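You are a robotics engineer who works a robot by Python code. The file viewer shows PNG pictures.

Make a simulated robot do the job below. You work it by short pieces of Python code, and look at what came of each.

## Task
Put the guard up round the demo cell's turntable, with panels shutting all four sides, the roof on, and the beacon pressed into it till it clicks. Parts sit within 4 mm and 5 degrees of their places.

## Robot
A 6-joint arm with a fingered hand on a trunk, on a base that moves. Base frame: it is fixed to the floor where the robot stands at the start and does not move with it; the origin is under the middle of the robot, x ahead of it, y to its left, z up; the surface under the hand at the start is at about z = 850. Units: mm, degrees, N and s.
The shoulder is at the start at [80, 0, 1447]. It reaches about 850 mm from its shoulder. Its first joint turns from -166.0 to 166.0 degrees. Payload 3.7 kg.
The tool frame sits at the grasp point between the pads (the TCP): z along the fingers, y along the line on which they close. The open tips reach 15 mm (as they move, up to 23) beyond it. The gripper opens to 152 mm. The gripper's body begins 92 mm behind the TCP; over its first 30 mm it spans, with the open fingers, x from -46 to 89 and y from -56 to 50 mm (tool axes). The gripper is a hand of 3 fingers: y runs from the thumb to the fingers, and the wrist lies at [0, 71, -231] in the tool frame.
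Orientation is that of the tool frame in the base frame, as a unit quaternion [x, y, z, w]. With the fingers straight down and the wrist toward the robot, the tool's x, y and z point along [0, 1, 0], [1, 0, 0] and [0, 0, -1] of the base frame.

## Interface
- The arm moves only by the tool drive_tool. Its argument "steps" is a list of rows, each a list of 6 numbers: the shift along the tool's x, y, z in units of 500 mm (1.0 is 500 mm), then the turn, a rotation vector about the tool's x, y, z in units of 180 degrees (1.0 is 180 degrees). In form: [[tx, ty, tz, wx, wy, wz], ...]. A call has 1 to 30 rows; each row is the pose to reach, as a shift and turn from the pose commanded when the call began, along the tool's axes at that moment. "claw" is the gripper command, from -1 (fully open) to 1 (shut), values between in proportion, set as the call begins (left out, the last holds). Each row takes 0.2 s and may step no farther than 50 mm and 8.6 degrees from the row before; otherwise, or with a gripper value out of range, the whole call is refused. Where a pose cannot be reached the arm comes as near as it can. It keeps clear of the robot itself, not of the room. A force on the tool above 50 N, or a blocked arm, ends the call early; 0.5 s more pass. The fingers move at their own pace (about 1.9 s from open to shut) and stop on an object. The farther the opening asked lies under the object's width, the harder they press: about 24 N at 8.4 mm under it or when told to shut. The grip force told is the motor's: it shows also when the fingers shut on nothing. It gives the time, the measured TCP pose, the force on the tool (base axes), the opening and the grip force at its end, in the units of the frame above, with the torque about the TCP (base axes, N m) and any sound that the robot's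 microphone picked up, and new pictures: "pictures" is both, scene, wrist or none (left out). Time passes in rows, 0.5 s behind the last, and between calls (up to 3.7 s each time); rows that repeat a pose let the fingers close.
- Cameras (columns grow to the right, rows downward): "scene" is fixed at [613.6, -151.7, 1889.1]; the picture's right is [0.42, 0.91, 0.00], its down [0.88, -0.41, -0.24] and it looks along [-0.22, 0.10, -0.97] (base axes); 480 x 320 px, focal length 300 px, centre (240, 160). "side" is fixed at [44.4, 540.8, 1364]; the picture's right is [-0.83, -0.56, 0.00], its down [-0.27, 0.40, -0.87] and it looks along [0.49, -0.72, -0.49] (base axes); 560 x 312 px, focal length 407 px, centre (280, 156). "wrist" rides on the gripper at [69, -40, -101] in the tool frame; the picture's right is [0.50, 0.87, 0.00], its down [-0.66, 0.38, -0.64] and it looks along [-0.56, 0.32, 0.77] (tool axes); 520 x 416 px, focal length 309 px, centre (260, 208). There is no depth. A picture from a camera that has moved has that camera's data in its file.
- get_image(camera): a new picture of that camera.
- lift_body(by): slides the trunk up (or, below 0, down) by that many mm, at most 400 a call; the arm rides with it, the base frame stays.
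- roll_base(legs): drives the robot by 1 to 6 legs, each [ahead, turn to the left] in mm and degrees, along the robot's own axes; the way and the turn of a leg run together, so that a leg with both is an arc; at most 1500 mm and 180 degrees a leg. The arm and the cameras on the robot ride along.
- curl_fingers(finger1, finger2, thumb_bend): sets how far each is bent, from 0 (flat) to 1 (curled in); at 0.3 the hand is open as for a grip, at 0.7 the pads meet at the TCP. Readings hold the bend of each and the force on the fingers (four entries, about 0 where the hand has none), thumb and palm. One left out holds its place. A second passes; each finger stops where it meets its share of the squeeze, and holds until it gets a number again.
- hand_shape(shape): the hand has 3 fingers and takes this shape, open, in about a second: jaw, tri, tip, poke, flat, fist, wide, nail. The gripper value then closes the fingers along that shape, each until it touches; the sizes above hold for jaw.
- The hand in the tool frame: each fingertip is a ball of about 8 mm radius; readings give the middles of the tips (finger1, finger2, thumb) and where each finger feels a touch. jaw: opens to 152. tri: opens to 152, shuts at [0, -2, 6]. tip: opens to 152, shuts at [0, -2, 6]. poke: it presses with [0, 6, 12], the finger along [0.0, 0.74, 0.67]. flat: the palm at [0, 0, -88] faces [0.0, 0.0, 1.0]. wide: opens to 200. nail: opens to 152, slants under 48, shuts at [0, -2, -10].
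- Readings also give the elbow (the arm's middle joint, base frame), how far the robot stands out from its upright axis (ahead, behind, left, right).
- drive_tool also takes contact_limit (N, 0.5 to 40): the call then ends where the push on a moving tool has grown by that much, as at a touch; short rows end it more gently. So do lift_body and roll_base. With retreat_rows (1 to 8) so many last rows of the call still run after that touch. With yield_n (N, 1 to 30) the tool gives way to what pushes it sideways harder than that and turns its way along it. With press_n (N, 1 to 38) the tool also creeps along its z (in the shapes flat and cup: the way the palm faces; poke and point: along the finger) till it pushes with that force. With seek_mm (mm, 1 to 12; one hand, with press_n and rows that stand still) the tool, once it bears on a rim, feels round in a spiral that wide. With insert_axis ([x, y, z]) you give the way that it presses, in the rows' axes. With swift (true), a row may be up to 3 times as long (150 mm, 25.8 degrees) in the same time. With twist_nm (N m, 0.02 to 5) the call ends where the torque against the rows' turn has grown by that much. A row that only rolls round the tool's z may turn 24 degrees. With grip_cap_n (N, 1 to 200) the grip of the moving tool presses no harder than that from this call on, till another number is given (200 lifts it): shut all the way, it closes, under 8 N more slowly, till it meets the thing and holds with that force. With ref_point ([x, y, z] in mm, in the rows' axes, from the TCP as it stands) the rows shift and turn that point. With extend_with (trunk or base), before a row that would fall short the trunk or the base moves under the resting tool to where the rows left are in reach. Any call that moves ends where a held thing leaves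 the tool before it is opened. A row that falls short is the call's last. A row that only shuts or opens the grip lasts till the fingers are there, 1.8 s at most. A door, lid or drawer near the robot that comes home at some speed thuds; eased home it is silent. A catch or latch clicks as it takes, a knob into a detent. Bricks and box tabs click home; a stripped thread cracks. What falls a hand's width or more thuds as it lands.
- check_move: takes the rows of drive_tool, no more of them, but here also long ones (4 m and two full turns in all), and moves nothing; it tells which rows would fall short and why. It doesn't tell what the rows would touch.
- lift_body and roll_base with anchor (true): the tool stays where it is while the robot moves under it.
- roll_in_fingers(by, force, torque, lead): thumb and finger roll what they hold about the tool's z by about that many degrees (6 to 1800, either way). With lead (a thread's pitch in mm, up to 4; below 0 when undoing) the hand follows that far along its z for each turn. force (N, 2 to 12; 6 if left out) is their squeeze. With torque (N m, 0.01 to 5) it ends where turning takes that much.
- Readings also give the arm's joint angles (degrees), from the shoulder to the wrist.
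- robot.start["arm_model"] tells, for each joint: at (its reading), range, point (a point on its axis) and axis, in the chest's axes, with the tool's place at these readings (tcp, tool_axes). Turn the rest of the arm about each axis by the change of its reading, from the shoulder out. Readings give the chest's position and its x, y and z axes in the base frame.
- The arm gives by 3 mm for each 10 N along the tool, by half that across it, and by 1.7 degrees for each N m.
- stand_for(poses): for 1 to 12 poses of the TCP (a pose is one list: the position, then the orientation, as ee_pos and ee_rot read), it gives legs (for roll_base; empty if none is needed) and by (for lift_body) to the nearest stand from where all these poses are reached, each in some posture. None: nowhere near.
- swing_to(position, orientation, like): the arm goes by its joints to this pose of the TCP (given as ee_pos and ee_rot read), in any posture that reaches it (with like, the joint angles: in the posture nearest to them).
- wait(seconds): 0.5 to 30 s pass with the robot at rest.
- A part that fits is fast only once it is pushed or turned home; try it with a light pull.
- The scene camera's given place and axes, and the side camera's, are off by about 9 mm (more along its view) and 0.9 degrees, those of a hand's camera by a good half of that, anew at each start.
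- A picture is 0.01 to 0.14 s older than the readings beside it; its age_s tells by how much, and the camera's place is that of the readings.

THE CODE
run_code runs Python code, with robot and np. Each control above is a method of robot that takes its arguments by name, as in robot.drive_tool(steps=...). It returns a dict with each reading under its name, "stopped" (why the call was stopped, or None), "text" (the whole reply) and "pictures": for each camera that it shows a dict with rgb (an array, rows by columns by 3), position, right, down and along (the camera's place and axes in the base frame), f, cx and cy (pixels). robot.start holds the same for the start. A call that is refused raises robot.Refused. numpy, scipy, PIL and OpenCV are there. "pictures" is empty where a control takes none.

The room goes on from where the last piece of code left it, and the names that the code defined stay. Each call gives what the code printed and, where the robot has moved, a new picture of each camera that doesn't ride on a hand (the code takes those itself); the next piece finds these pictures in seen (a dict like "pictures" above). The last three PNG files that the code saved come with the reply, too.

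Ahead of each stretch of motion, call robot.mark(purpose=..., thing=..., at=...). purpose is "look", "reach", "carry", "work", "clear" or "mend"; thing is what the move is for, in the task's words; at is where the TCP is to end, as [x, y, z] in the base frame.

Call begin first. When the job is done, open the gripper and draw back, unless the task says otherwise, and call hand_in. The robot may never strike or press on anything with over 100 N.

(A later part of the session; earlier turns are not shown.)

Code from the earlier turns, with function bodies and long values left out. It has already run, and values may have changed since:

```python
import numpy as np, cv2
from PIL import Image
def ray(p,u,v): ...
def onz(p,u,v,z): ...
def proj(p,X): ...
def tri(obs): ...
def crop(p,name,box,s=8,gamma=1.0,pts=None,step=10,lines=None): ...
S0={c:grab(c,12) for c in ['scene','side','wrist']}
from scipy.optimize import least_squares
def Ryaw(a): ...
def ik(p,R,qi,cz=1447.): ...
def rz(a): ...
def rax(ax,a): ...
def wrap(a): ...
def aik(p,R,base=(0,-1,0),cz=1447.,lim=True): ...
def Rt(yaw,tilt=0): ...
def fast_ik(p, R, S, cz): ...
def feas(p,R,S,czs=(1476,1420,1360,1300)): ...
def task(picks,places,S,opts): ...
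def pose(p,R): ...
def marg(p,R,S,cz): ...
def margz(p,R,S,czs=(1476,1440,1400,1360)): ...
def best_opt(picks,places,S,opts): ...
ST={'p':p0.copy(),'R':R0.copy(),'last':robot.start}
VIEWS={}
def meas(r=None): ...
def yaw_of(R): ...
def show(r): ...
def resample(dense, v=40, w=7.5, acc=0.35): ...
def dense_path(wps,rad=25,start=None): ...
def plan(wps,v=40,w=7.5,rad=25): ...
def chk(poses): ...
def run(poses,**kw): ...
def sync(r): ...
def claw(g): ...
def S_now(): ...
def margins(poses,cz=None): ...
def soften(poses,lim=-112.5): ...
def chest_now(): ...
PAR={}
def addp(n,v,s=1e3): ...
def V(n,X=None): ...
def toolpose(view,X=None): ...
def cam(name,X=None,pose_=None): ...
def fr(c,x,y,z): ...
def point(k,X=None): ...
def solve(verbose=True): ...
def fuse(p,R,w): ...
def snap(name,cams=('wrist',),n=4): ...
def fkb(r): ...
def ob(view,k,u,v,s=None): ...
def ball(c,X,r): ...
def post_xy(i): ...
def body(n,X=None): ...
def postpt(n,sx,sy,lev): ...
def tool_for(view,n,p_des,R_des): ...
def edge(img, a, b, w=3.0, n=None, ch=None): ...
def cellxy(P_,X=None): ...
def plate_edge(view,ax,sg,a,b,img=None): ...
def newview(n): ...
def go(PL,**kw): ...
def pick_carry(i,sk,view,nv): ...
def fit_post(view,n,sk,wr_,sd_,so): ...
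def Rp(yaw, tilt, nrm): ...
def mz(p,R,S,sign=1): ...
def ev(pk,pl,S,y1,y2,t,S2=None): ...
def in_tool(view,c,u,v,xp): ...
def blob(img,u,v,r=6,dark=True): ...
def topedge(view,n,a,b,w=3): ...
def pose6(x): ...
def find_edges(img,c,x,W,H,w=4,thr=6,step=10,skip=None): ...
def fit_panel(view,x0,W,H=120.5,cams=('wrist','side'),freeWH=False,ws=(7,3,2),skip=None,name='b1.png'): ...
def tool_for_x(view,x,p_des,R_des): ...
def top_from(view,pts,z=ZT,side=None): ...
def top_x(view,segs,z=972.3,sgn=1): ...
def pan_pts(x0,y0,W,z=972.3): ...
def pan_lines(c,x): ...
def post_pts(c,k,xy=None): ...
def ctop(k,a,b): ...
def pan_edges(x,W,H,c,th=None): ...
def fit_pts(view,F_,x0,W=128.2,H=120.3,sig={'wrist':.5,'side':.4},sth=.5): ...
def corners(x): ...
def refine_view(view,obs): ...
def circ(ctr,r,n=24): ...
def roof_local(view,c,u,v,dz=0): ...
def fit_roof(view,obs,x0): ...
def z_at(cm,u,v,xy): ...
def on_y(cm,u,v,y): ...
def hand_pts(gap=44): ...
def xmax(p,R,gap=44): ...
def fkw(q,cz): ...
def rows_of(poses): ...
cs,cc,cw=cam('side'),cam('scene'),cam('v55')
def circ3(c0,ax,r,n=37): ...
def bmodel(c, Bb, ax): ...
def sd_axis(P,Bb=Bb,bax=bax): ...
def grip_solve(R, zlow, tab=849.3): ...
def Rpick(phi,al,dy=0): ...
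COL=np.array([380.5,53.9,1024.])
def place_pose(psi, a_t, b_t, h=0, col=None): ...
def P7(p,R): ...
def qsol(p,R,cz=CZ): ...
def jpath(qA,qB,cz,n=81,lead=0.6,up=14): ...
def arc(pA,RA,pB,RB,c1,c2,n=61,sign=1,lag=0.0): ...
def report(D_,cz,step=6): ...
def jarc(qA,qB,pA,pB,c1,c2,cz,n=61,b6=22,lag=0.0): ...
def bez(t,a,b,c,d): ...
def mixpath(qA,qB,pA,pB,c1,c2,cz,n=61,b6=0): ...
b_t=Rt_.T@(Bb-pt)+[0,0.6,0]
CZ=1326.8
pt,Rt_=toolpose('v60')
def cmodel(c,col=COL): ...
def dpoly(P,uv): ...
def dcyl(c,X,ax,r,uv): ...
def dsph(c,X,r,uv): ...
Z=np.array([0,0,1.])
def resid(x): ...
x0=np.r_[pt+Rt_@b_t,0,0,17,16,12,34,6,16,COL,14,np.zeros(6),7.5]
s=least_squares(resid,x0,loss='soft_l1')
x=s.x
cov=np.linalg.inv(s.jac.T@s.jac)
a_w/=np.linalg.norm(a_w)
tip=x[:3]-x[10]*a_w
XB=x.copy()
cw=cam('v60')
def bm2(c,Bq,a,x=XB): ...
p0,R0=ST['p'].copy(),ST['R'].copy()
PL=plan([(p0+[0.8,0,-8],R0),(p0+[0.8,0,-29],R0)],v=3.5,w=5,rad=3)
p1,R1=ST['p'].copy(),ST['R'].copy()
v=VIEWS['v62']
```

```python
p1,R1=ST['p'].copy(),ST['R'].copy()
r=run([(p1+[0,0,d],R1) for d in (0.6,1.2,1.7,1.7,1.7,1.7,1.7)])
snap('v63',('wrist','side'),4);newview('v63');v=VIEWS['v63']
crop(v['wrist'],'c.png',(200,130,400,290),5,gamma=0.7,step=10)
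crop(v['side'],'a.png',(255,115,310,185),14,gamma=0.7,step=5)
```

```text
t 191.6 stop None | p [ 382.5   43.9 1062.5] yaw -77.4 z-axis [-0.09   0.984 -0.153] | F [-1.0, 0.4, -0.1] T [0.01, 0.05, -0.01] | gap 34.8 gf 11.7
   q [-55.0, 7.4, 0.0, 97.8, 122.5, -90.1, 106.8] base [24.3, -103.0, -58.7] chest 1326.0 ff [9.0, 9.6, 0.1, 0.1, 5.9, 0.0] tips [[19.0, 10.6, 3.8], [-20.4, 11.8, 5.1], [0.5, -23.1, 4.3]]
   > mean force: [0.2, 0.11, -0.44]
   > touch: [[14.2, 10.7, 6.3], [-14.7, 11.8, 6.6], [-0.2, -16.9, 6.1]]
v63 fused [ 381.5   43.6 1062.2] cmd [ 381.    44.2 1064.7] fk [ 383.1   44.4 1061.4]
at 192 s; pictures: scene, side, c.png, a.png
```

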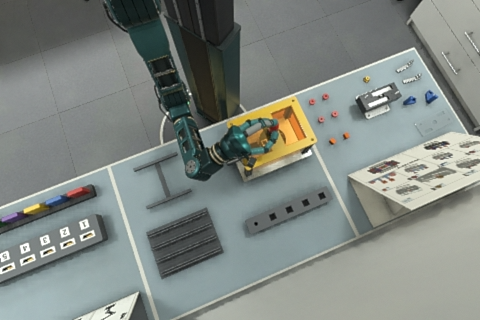

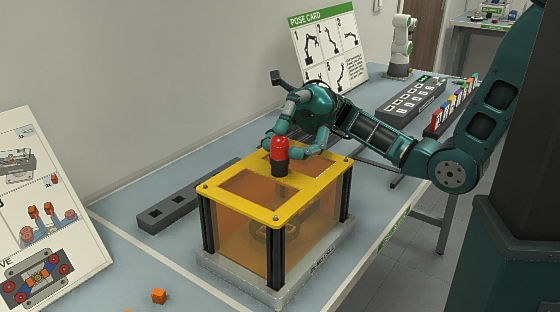

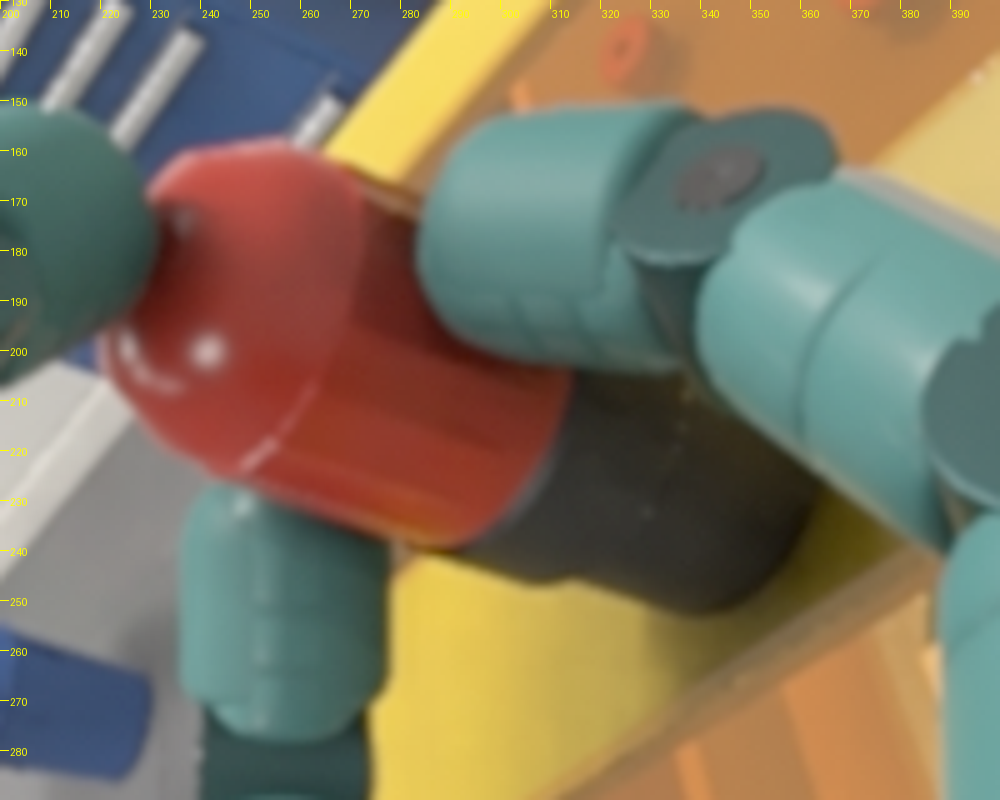

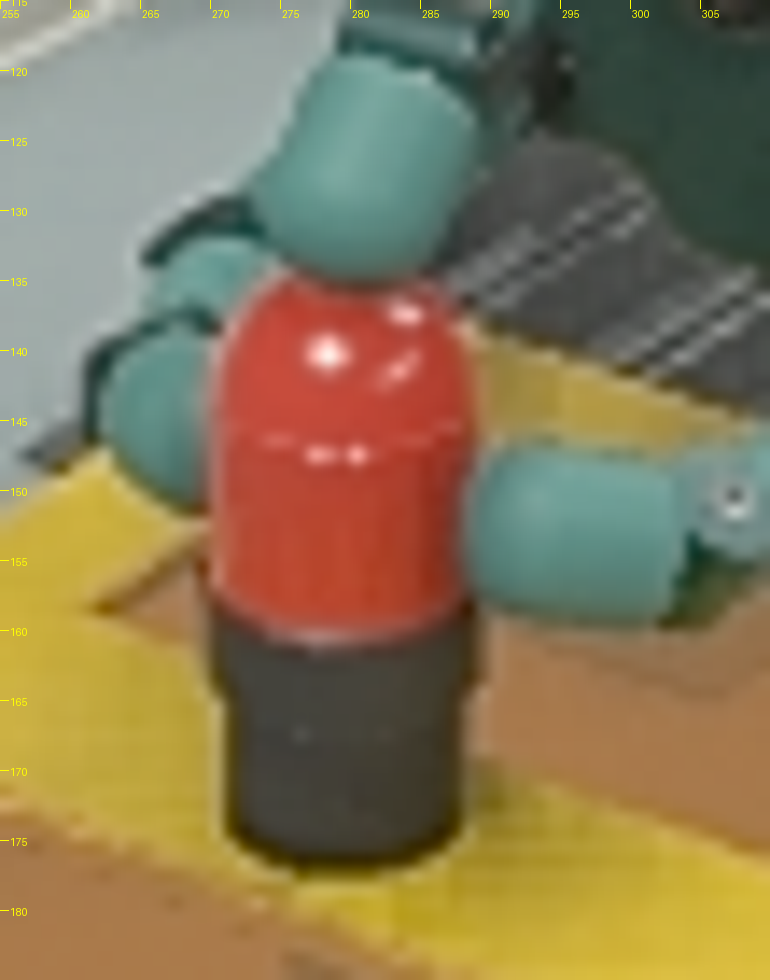

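```python
p2,R2=ST['p'].copy(),ST['R'].copy()
r=run([(p2+[0,0,d],R2) for d in (0.7,1.4,1.4,1.4,1.4,1.4)])
snap('v64',('wrist','side'),6);newview('v64');v=VIEWS['v64']
crop(v['wrist'],'c.png',(200,130,400,290),5,gamma=0.7,step=10)
crop(v['side'],'a.png',(255,115,310,185),14,gamma=0.7,step=5)
import cv2
def shift(a,b,box):
    A=a['rgb'][box[1]:box[3],box[0]:box[2]].astype(np.float32).mean(2);Bm=b['rgb'][box[1]:box[3],box[0]:box[2]].astype(np.float32).mean(2)
    M=np.eye(2,3,dtype=np.float32);cv2.findTransformECC(A,Bm,M,cv2.MOTION_TRANSLATION,(3,100,1e-6),None,1);return M[:,2].round(2)
for nm,bx in dict(beacon=(272,136,287,164),collar=(266,169,294,182),pinNear=(266,210,286,232),pinL=(194,180,214,198),pinR=(338,153,356,168),rack=(134,205,170,238)).items():
    print(nm,[shift(VIEWS['v62']['side'],VIEWS[k]['side'],bx) for k in ('v63','v64')])
```

```text
t 193.3 stop None | p [ 380.9   44.6 1064.6] yaw -77.6 z-axis [-0.089  0.983 -0.157] | F [-0.4, -0.1, -2.0] T [-0.01, 0.01, 0.01] | gap 35.8 gf 12.4
   q [-55.0, 7.5, 0.0, 98.2, 122.5, -90.0, 107.1] base [24.3, -103.0, -58.7] chest 1326.0 ff [9.1, 9.4, 0.1, 0.1, 4.5, 0.0] tips [[20.5, 10.6, 4.1], [-20.2, 12.0, 3.7], [0.7, -21.9, 5.1]]
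   > mean force: [-0.53, -0.41, -3.07]
   > touch: [[14.2, 11.3, 7.2], [-15.0, 12.0, 6.8], [0.4, -15.9, 6.2]]
v64 fused [ 381.7   44.3 1064.4] cmd [ 381.    44.2 1066.1] fk [ 382.9   44.4 1063.6]
beacon [array([ 0.14, -0.15], dtype=float32), array([-0.09, -0.74], dtype=float32)]
collar [array([ 0.07, -0.17], dtype=float32), array([-0.39, -0.76], dtype=float32)]
pinNear [array([-0.07, -0.1 ], dtype=float32), array([-0.41, -0.61], dtype=float32)]
pinL [array([-0.04, -0.12], dtype=float32), array([-0.46, -1.23], dtype=float32)]
pinR [array([ 0.09, -0.13], dtype=float32), array([-0.24, -0.19], dtype=float32)]
rack [array([-0.01,  0.  ], dtype=float32), array([0.  , 0.02], dtype=float32)]
at 193 s; pictures: scene, side, c.png, a.png
```

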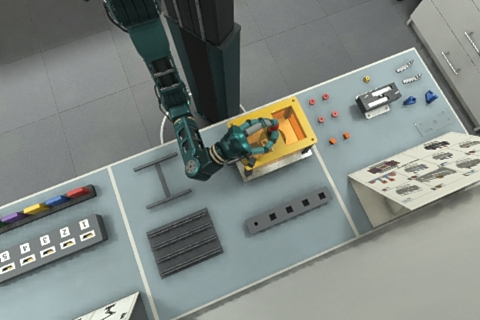

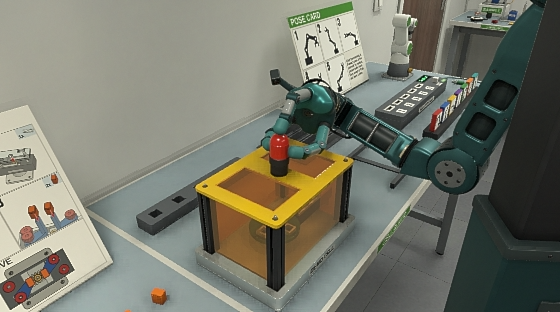

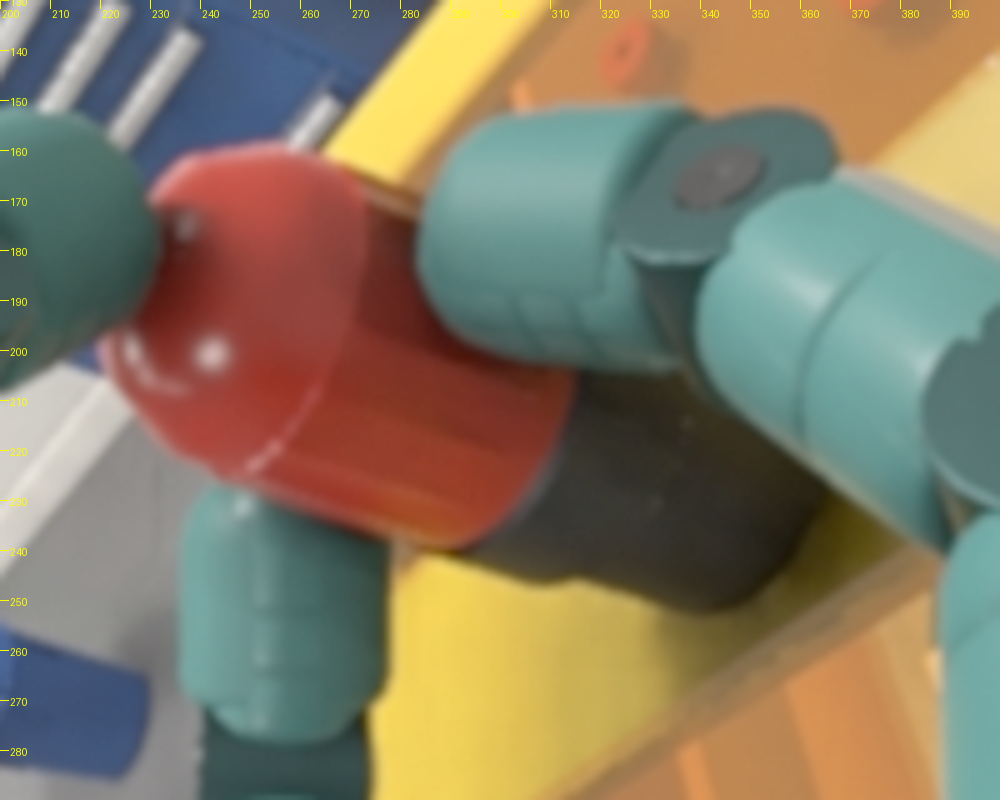

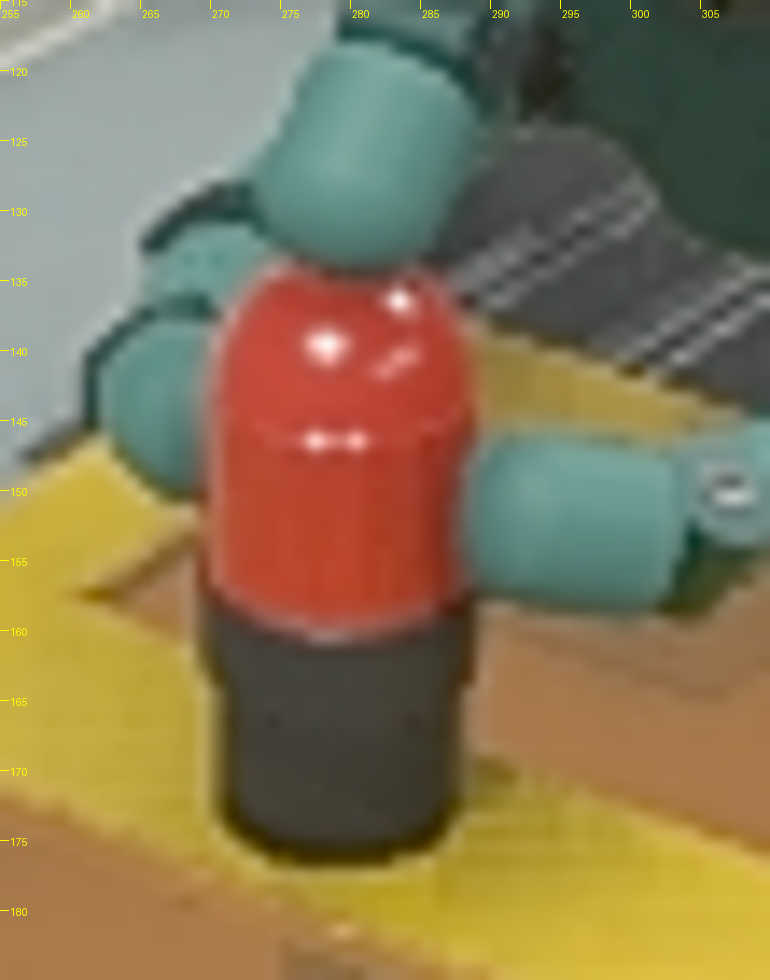

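```python
p3,R3=ST['p'].copy(),ST['R'].copy()
r=run([(p3+[0,0,-d],R3) for d in (1.2,2.4,3.4,3.4,3.4)])
assert r['stopped'] is None
p4=ST['p'].copy()
pe=p4-115*R3[:,2]+[0,0,85];Re=rax(R3[:,0],-20)@R3
if Re[2,2]>R3[2,2]: Re=rax(R3[:,0],20)@R3
PL=[(p4,R3)]*2+plan([(p4-45*R3[:,2]+[0,0,3],R3),(pe,Re)],v=22,w=5,rad=20)
report(PL,CZ,2)
robot.mark(purpose="clear",thing="beacon",at=[float(x) for x in pe])
r=go(PL,claw=claw(80),grip_cap_n=200)
snap('v65',('wrist','side','scene'),8);newview('v65');v=VIEWS['v65']
crop(v['side'],'a.png',(180,110,380,312),5,gamma=0.8,step=20)
crop(v['scene'],'b.png',(205,80,335,200),8,gamma=0.8,step=20)
crop(v['wrist'],'c.png',(0,0,520,416),2,gamma=0.8,step=50)
```

```text
t 194.8 stop None | p [ 381.5   44.4 1062.6] yaw -77.3 z-axis [-0.084  0.985 -0.149] | F [0.2, 0.0, 3.9] T [-0.03, 0.04, 0.03] | gap 36.0 gf 11.7
   q [-55.1, 7.4, 0.0, 97.7, 122.6, -90.1, 106.5] base [24.3, -103.1, -58.7] chest 1326.0 ff [11.0, 11.0, 0.0, 0.2, 5.3, 0.1] tips [[20.5, 10.6, 4.1], [-20.2, 12.0, 3.7], [-1.0, -23.6, 5.0]]
   > mean force: [0.75, 0.01, 4.78]
   > touch: [[14.4, 10.3, 5.4], [-15.3, 11.3, 7.4], [0.1, -17.3, 6.0]]
[  4.   7.   0.  98. 123. -90. 107.] m 25 [ 381.   44. 1063.] z [-0.09  0.98 -0.15] xmax 480 zmin 973 elb [ 143. -176.  993.] wr [ 404. -193. 1028.]
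[  5.   7.   0.  98. 123. -91. 108.] m 24 [ 382.   37. 1064.] z [-0.09  0.98 -0.15] xmax 481 zmin 974 elb [ 144. -178.  993.] wr [ 405. -200. 1030.]
[ 10.   9.   0.  99. 124. -94. 112.] m 21 [ 385.    6. 1073.] z [-0.09  0.98 -0.16] xmax 485 zmin 986 elb [ 152. -187.  995.] wr [ 408. -232. 1041.]
[ 15.  12.   0. 105. 122. -95. 123.] m 20 [ 387.  -21. 1101.] z [-0.09  0.96 -0.26] xmax 487 zmin 1038 elb [ 170. -199. 1001.] wr [ 410. -261. 1093.]
[ 18.  18.   0. 111. 119. -96. 134.] m 19 [ 389.  -45. 1133.] z [-0.08  0.92 -0.37] xmax 489 zmin 1098 elb [ 198. -215. 1013.] wr [ 411. -284. 1153.]
[ 21.  24.   0. 115. 118. -97. 142.] m 18 [ 391.  -65. 1160.] z [-0.07  0.88 -0.46] xmax 490 zmin 1134 elb [ 227. -232. 1030.] wr [ 412. -301. 1204.]
t 199.3 stop None | p [ 390.8  -66.8 1164.3] yaw -83.2 z-axis [-0.068  0.873 -0.483] | F [-0.3, -0.5, -0.3] T [0.0, -0.02, -0.01] | gap 79.2 gf 0.1
   q [-38.0, 25.4, 0.0, 115.3, 117.3, -97.2, 144.0] base [24.3, -103.0, -58.7] chest 1326.0 ff [0.0, 0.0, 0.1, 0.0, 0.0, 0.0] tips [[40.7, 23.7, 5.4], [-41.2, 23.8, 6.7], [0.1, -47.8, 6.2]]
v65 fused [ 391.3  -67.2 1163.7] cmd [ 391.3  -69.  1165.3] fk [ 392.6  -67.3 1163.2]
at 199 s; pictures: scene, side, a.png, b.png, c.png
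```

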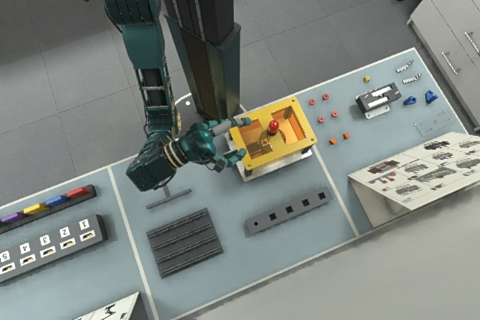

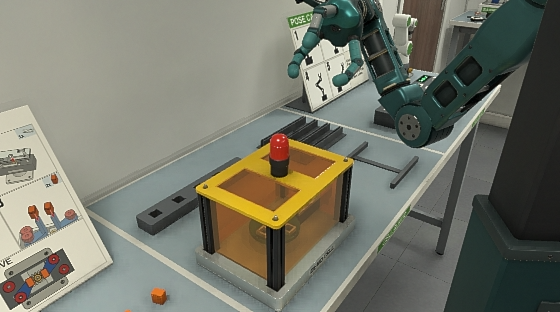

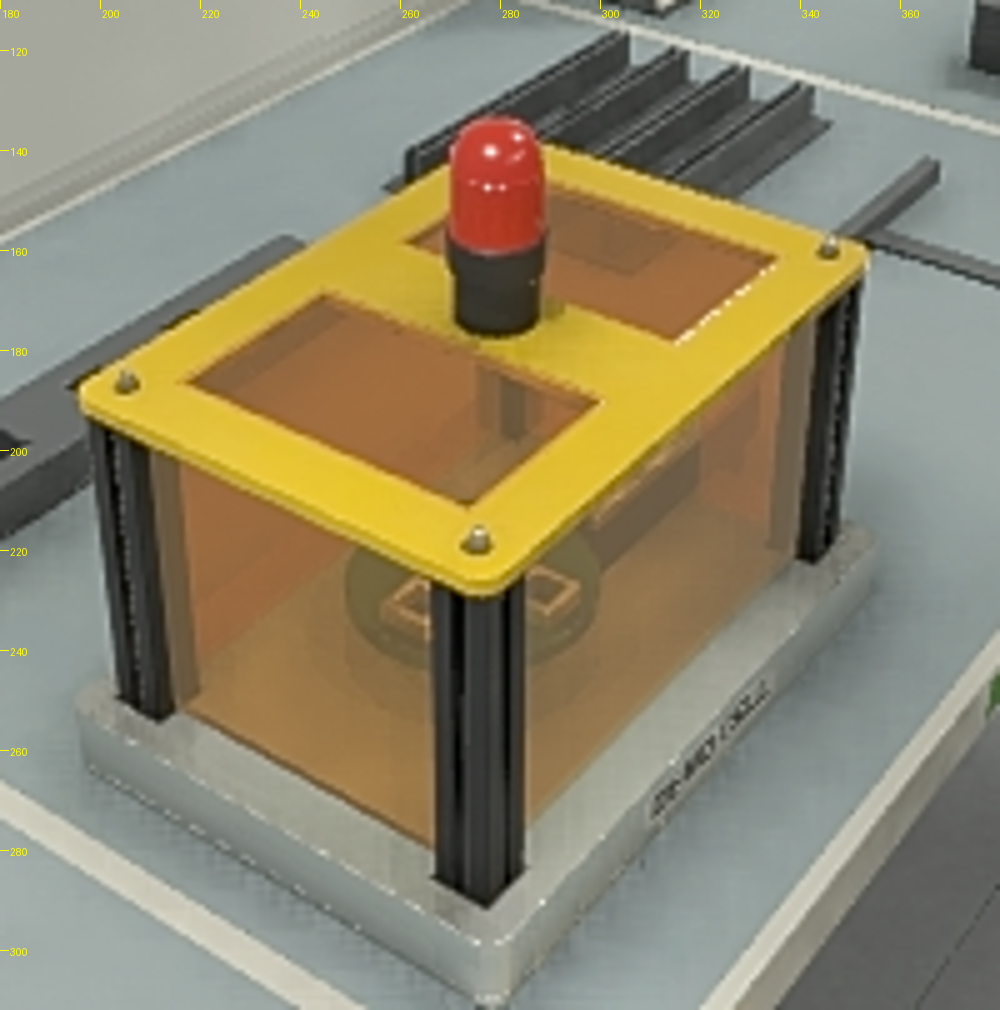

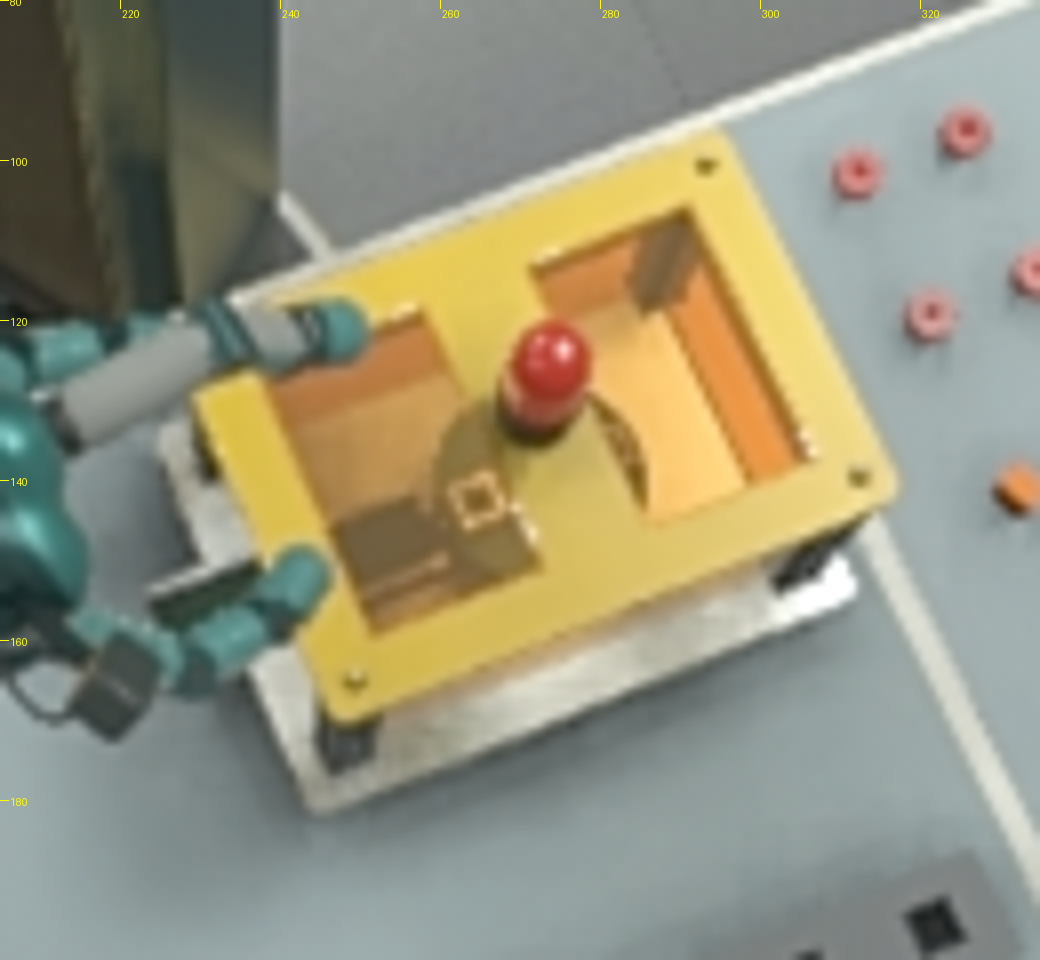

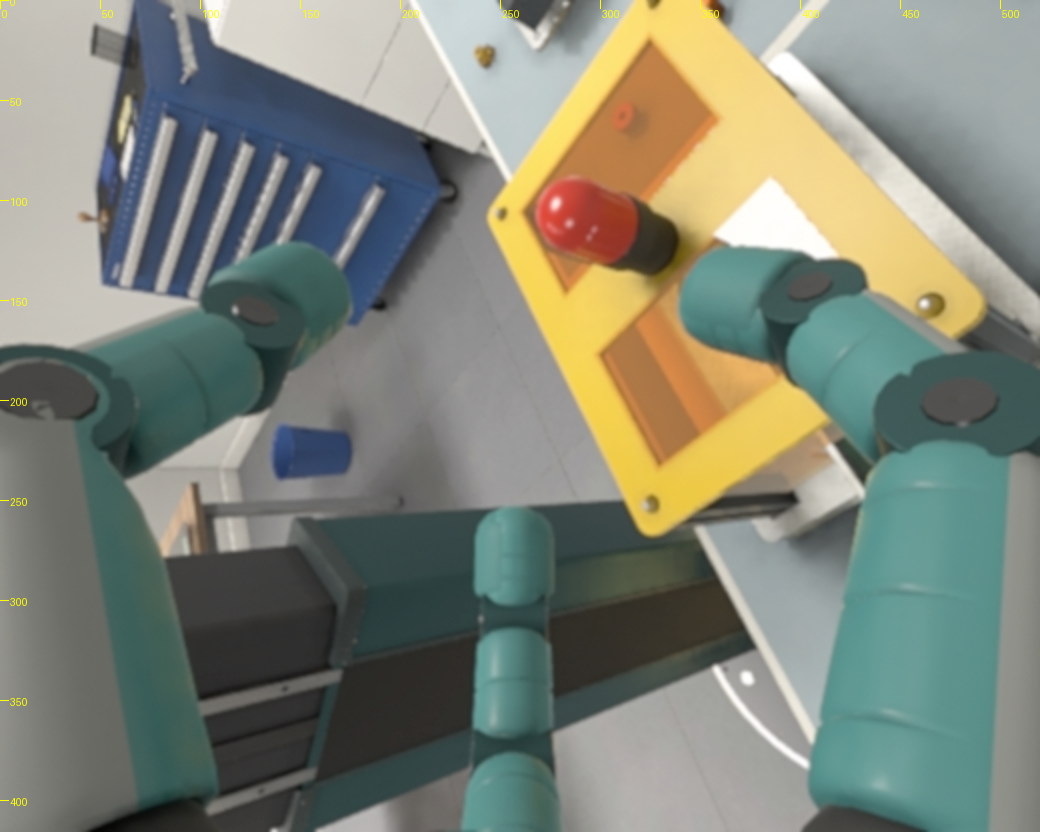

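```python
for nm,bx in dict(beacon=(273,138,286,164),collar=(266,169,294,182),pinNear=(266,210,286,232),pinL=(194,180,214,198),pinR=(338,153,356,168),plate=(196,248,230,275)).items():
    print(nm,'vs seated',shift(VIEWS['v62']['side'],v['side'],bx), '' if nm=='beacon' else ('vs before beacon',shift(VIEWS['v55']['side'],v['side'],bx)))
a=np.vstack([S0['scene']['rgb'],v['scene']['rgb'].astype(np.uint8)]);Image.fromarray(a.astype(np.uint8)).resize((960,1280),Image.BICUBIC).save('a.png')
a=np.vstack([S0['side']['rgb'],v['side']['rgb'].astype(np.uint8)]);Image.fromarray(a.astype(np.uint8)).resize((1120,1248),Image.BICUBIC).save('b.png')
```

```text
beacon vs seated [-0.16 -0.1 ] 
collar vs seated [-0.38 -0.21] ('vs before beacon', array([-0.22, -0.08], dtype=float32))
pinNear vs seated [-0.24 -0.13] ('vs before beacon', array([-0.15, -0.13], dtype=float32))
pinL vs seated [-0.16 -0.09] ('vs before beacon', array([-0.09, -0.12], dtype=float32))
pinR vs seated [-0.24 -0.1 ] ('vs before beacon', array([-0.1 , -0.14], dtype=float32))
plate vs seated [-0.06 -0.08] ('vs before beacon', array([-0.  , -0.07], dtype=float32))
at 199 s; pictures: a.png, b.png
```

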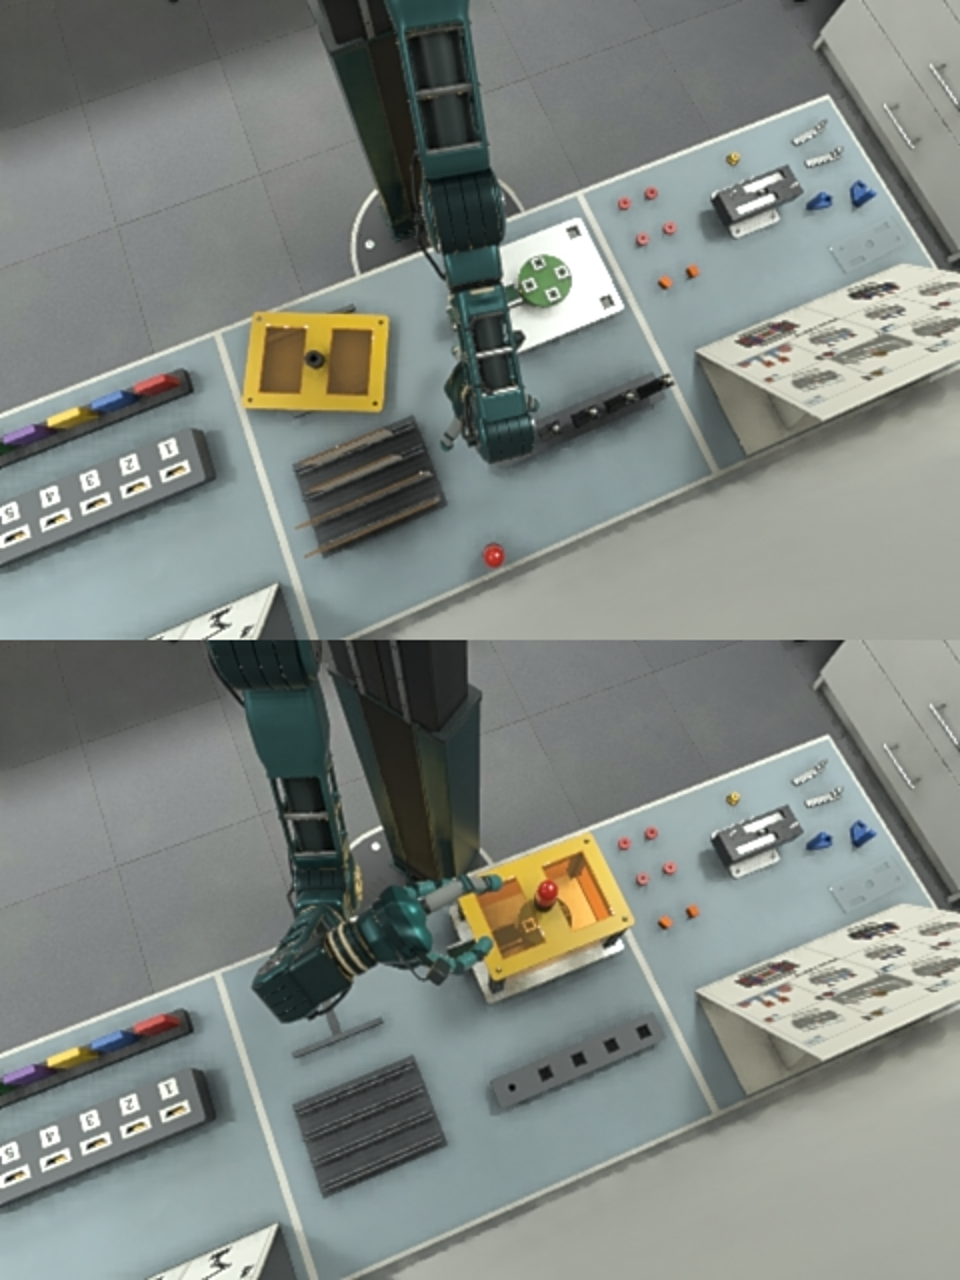

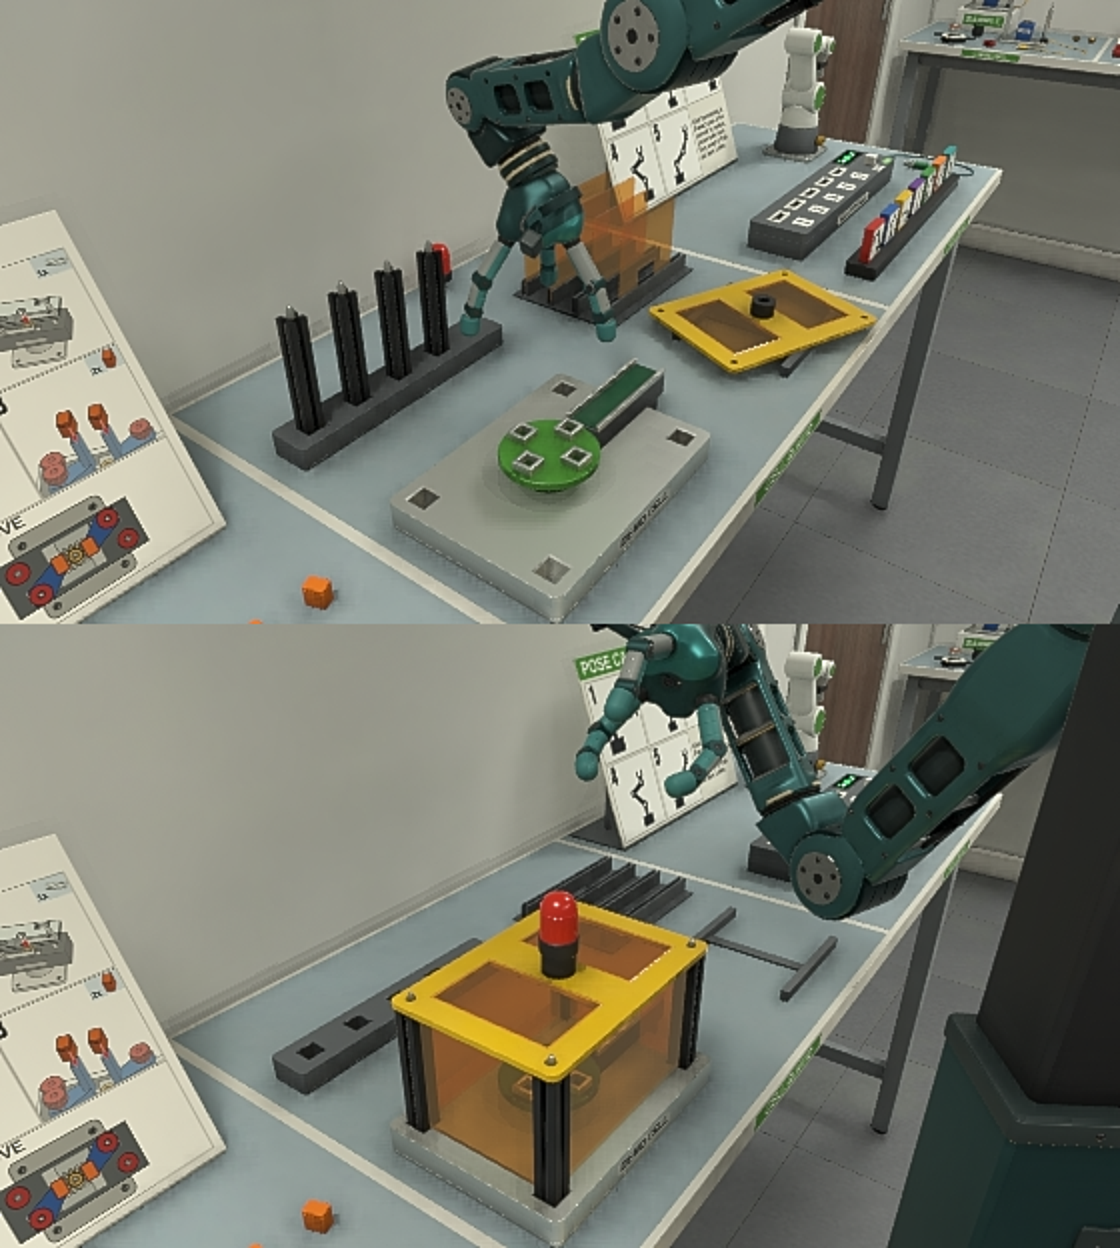

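Request:
hand_in()

```text
Handed in.
```

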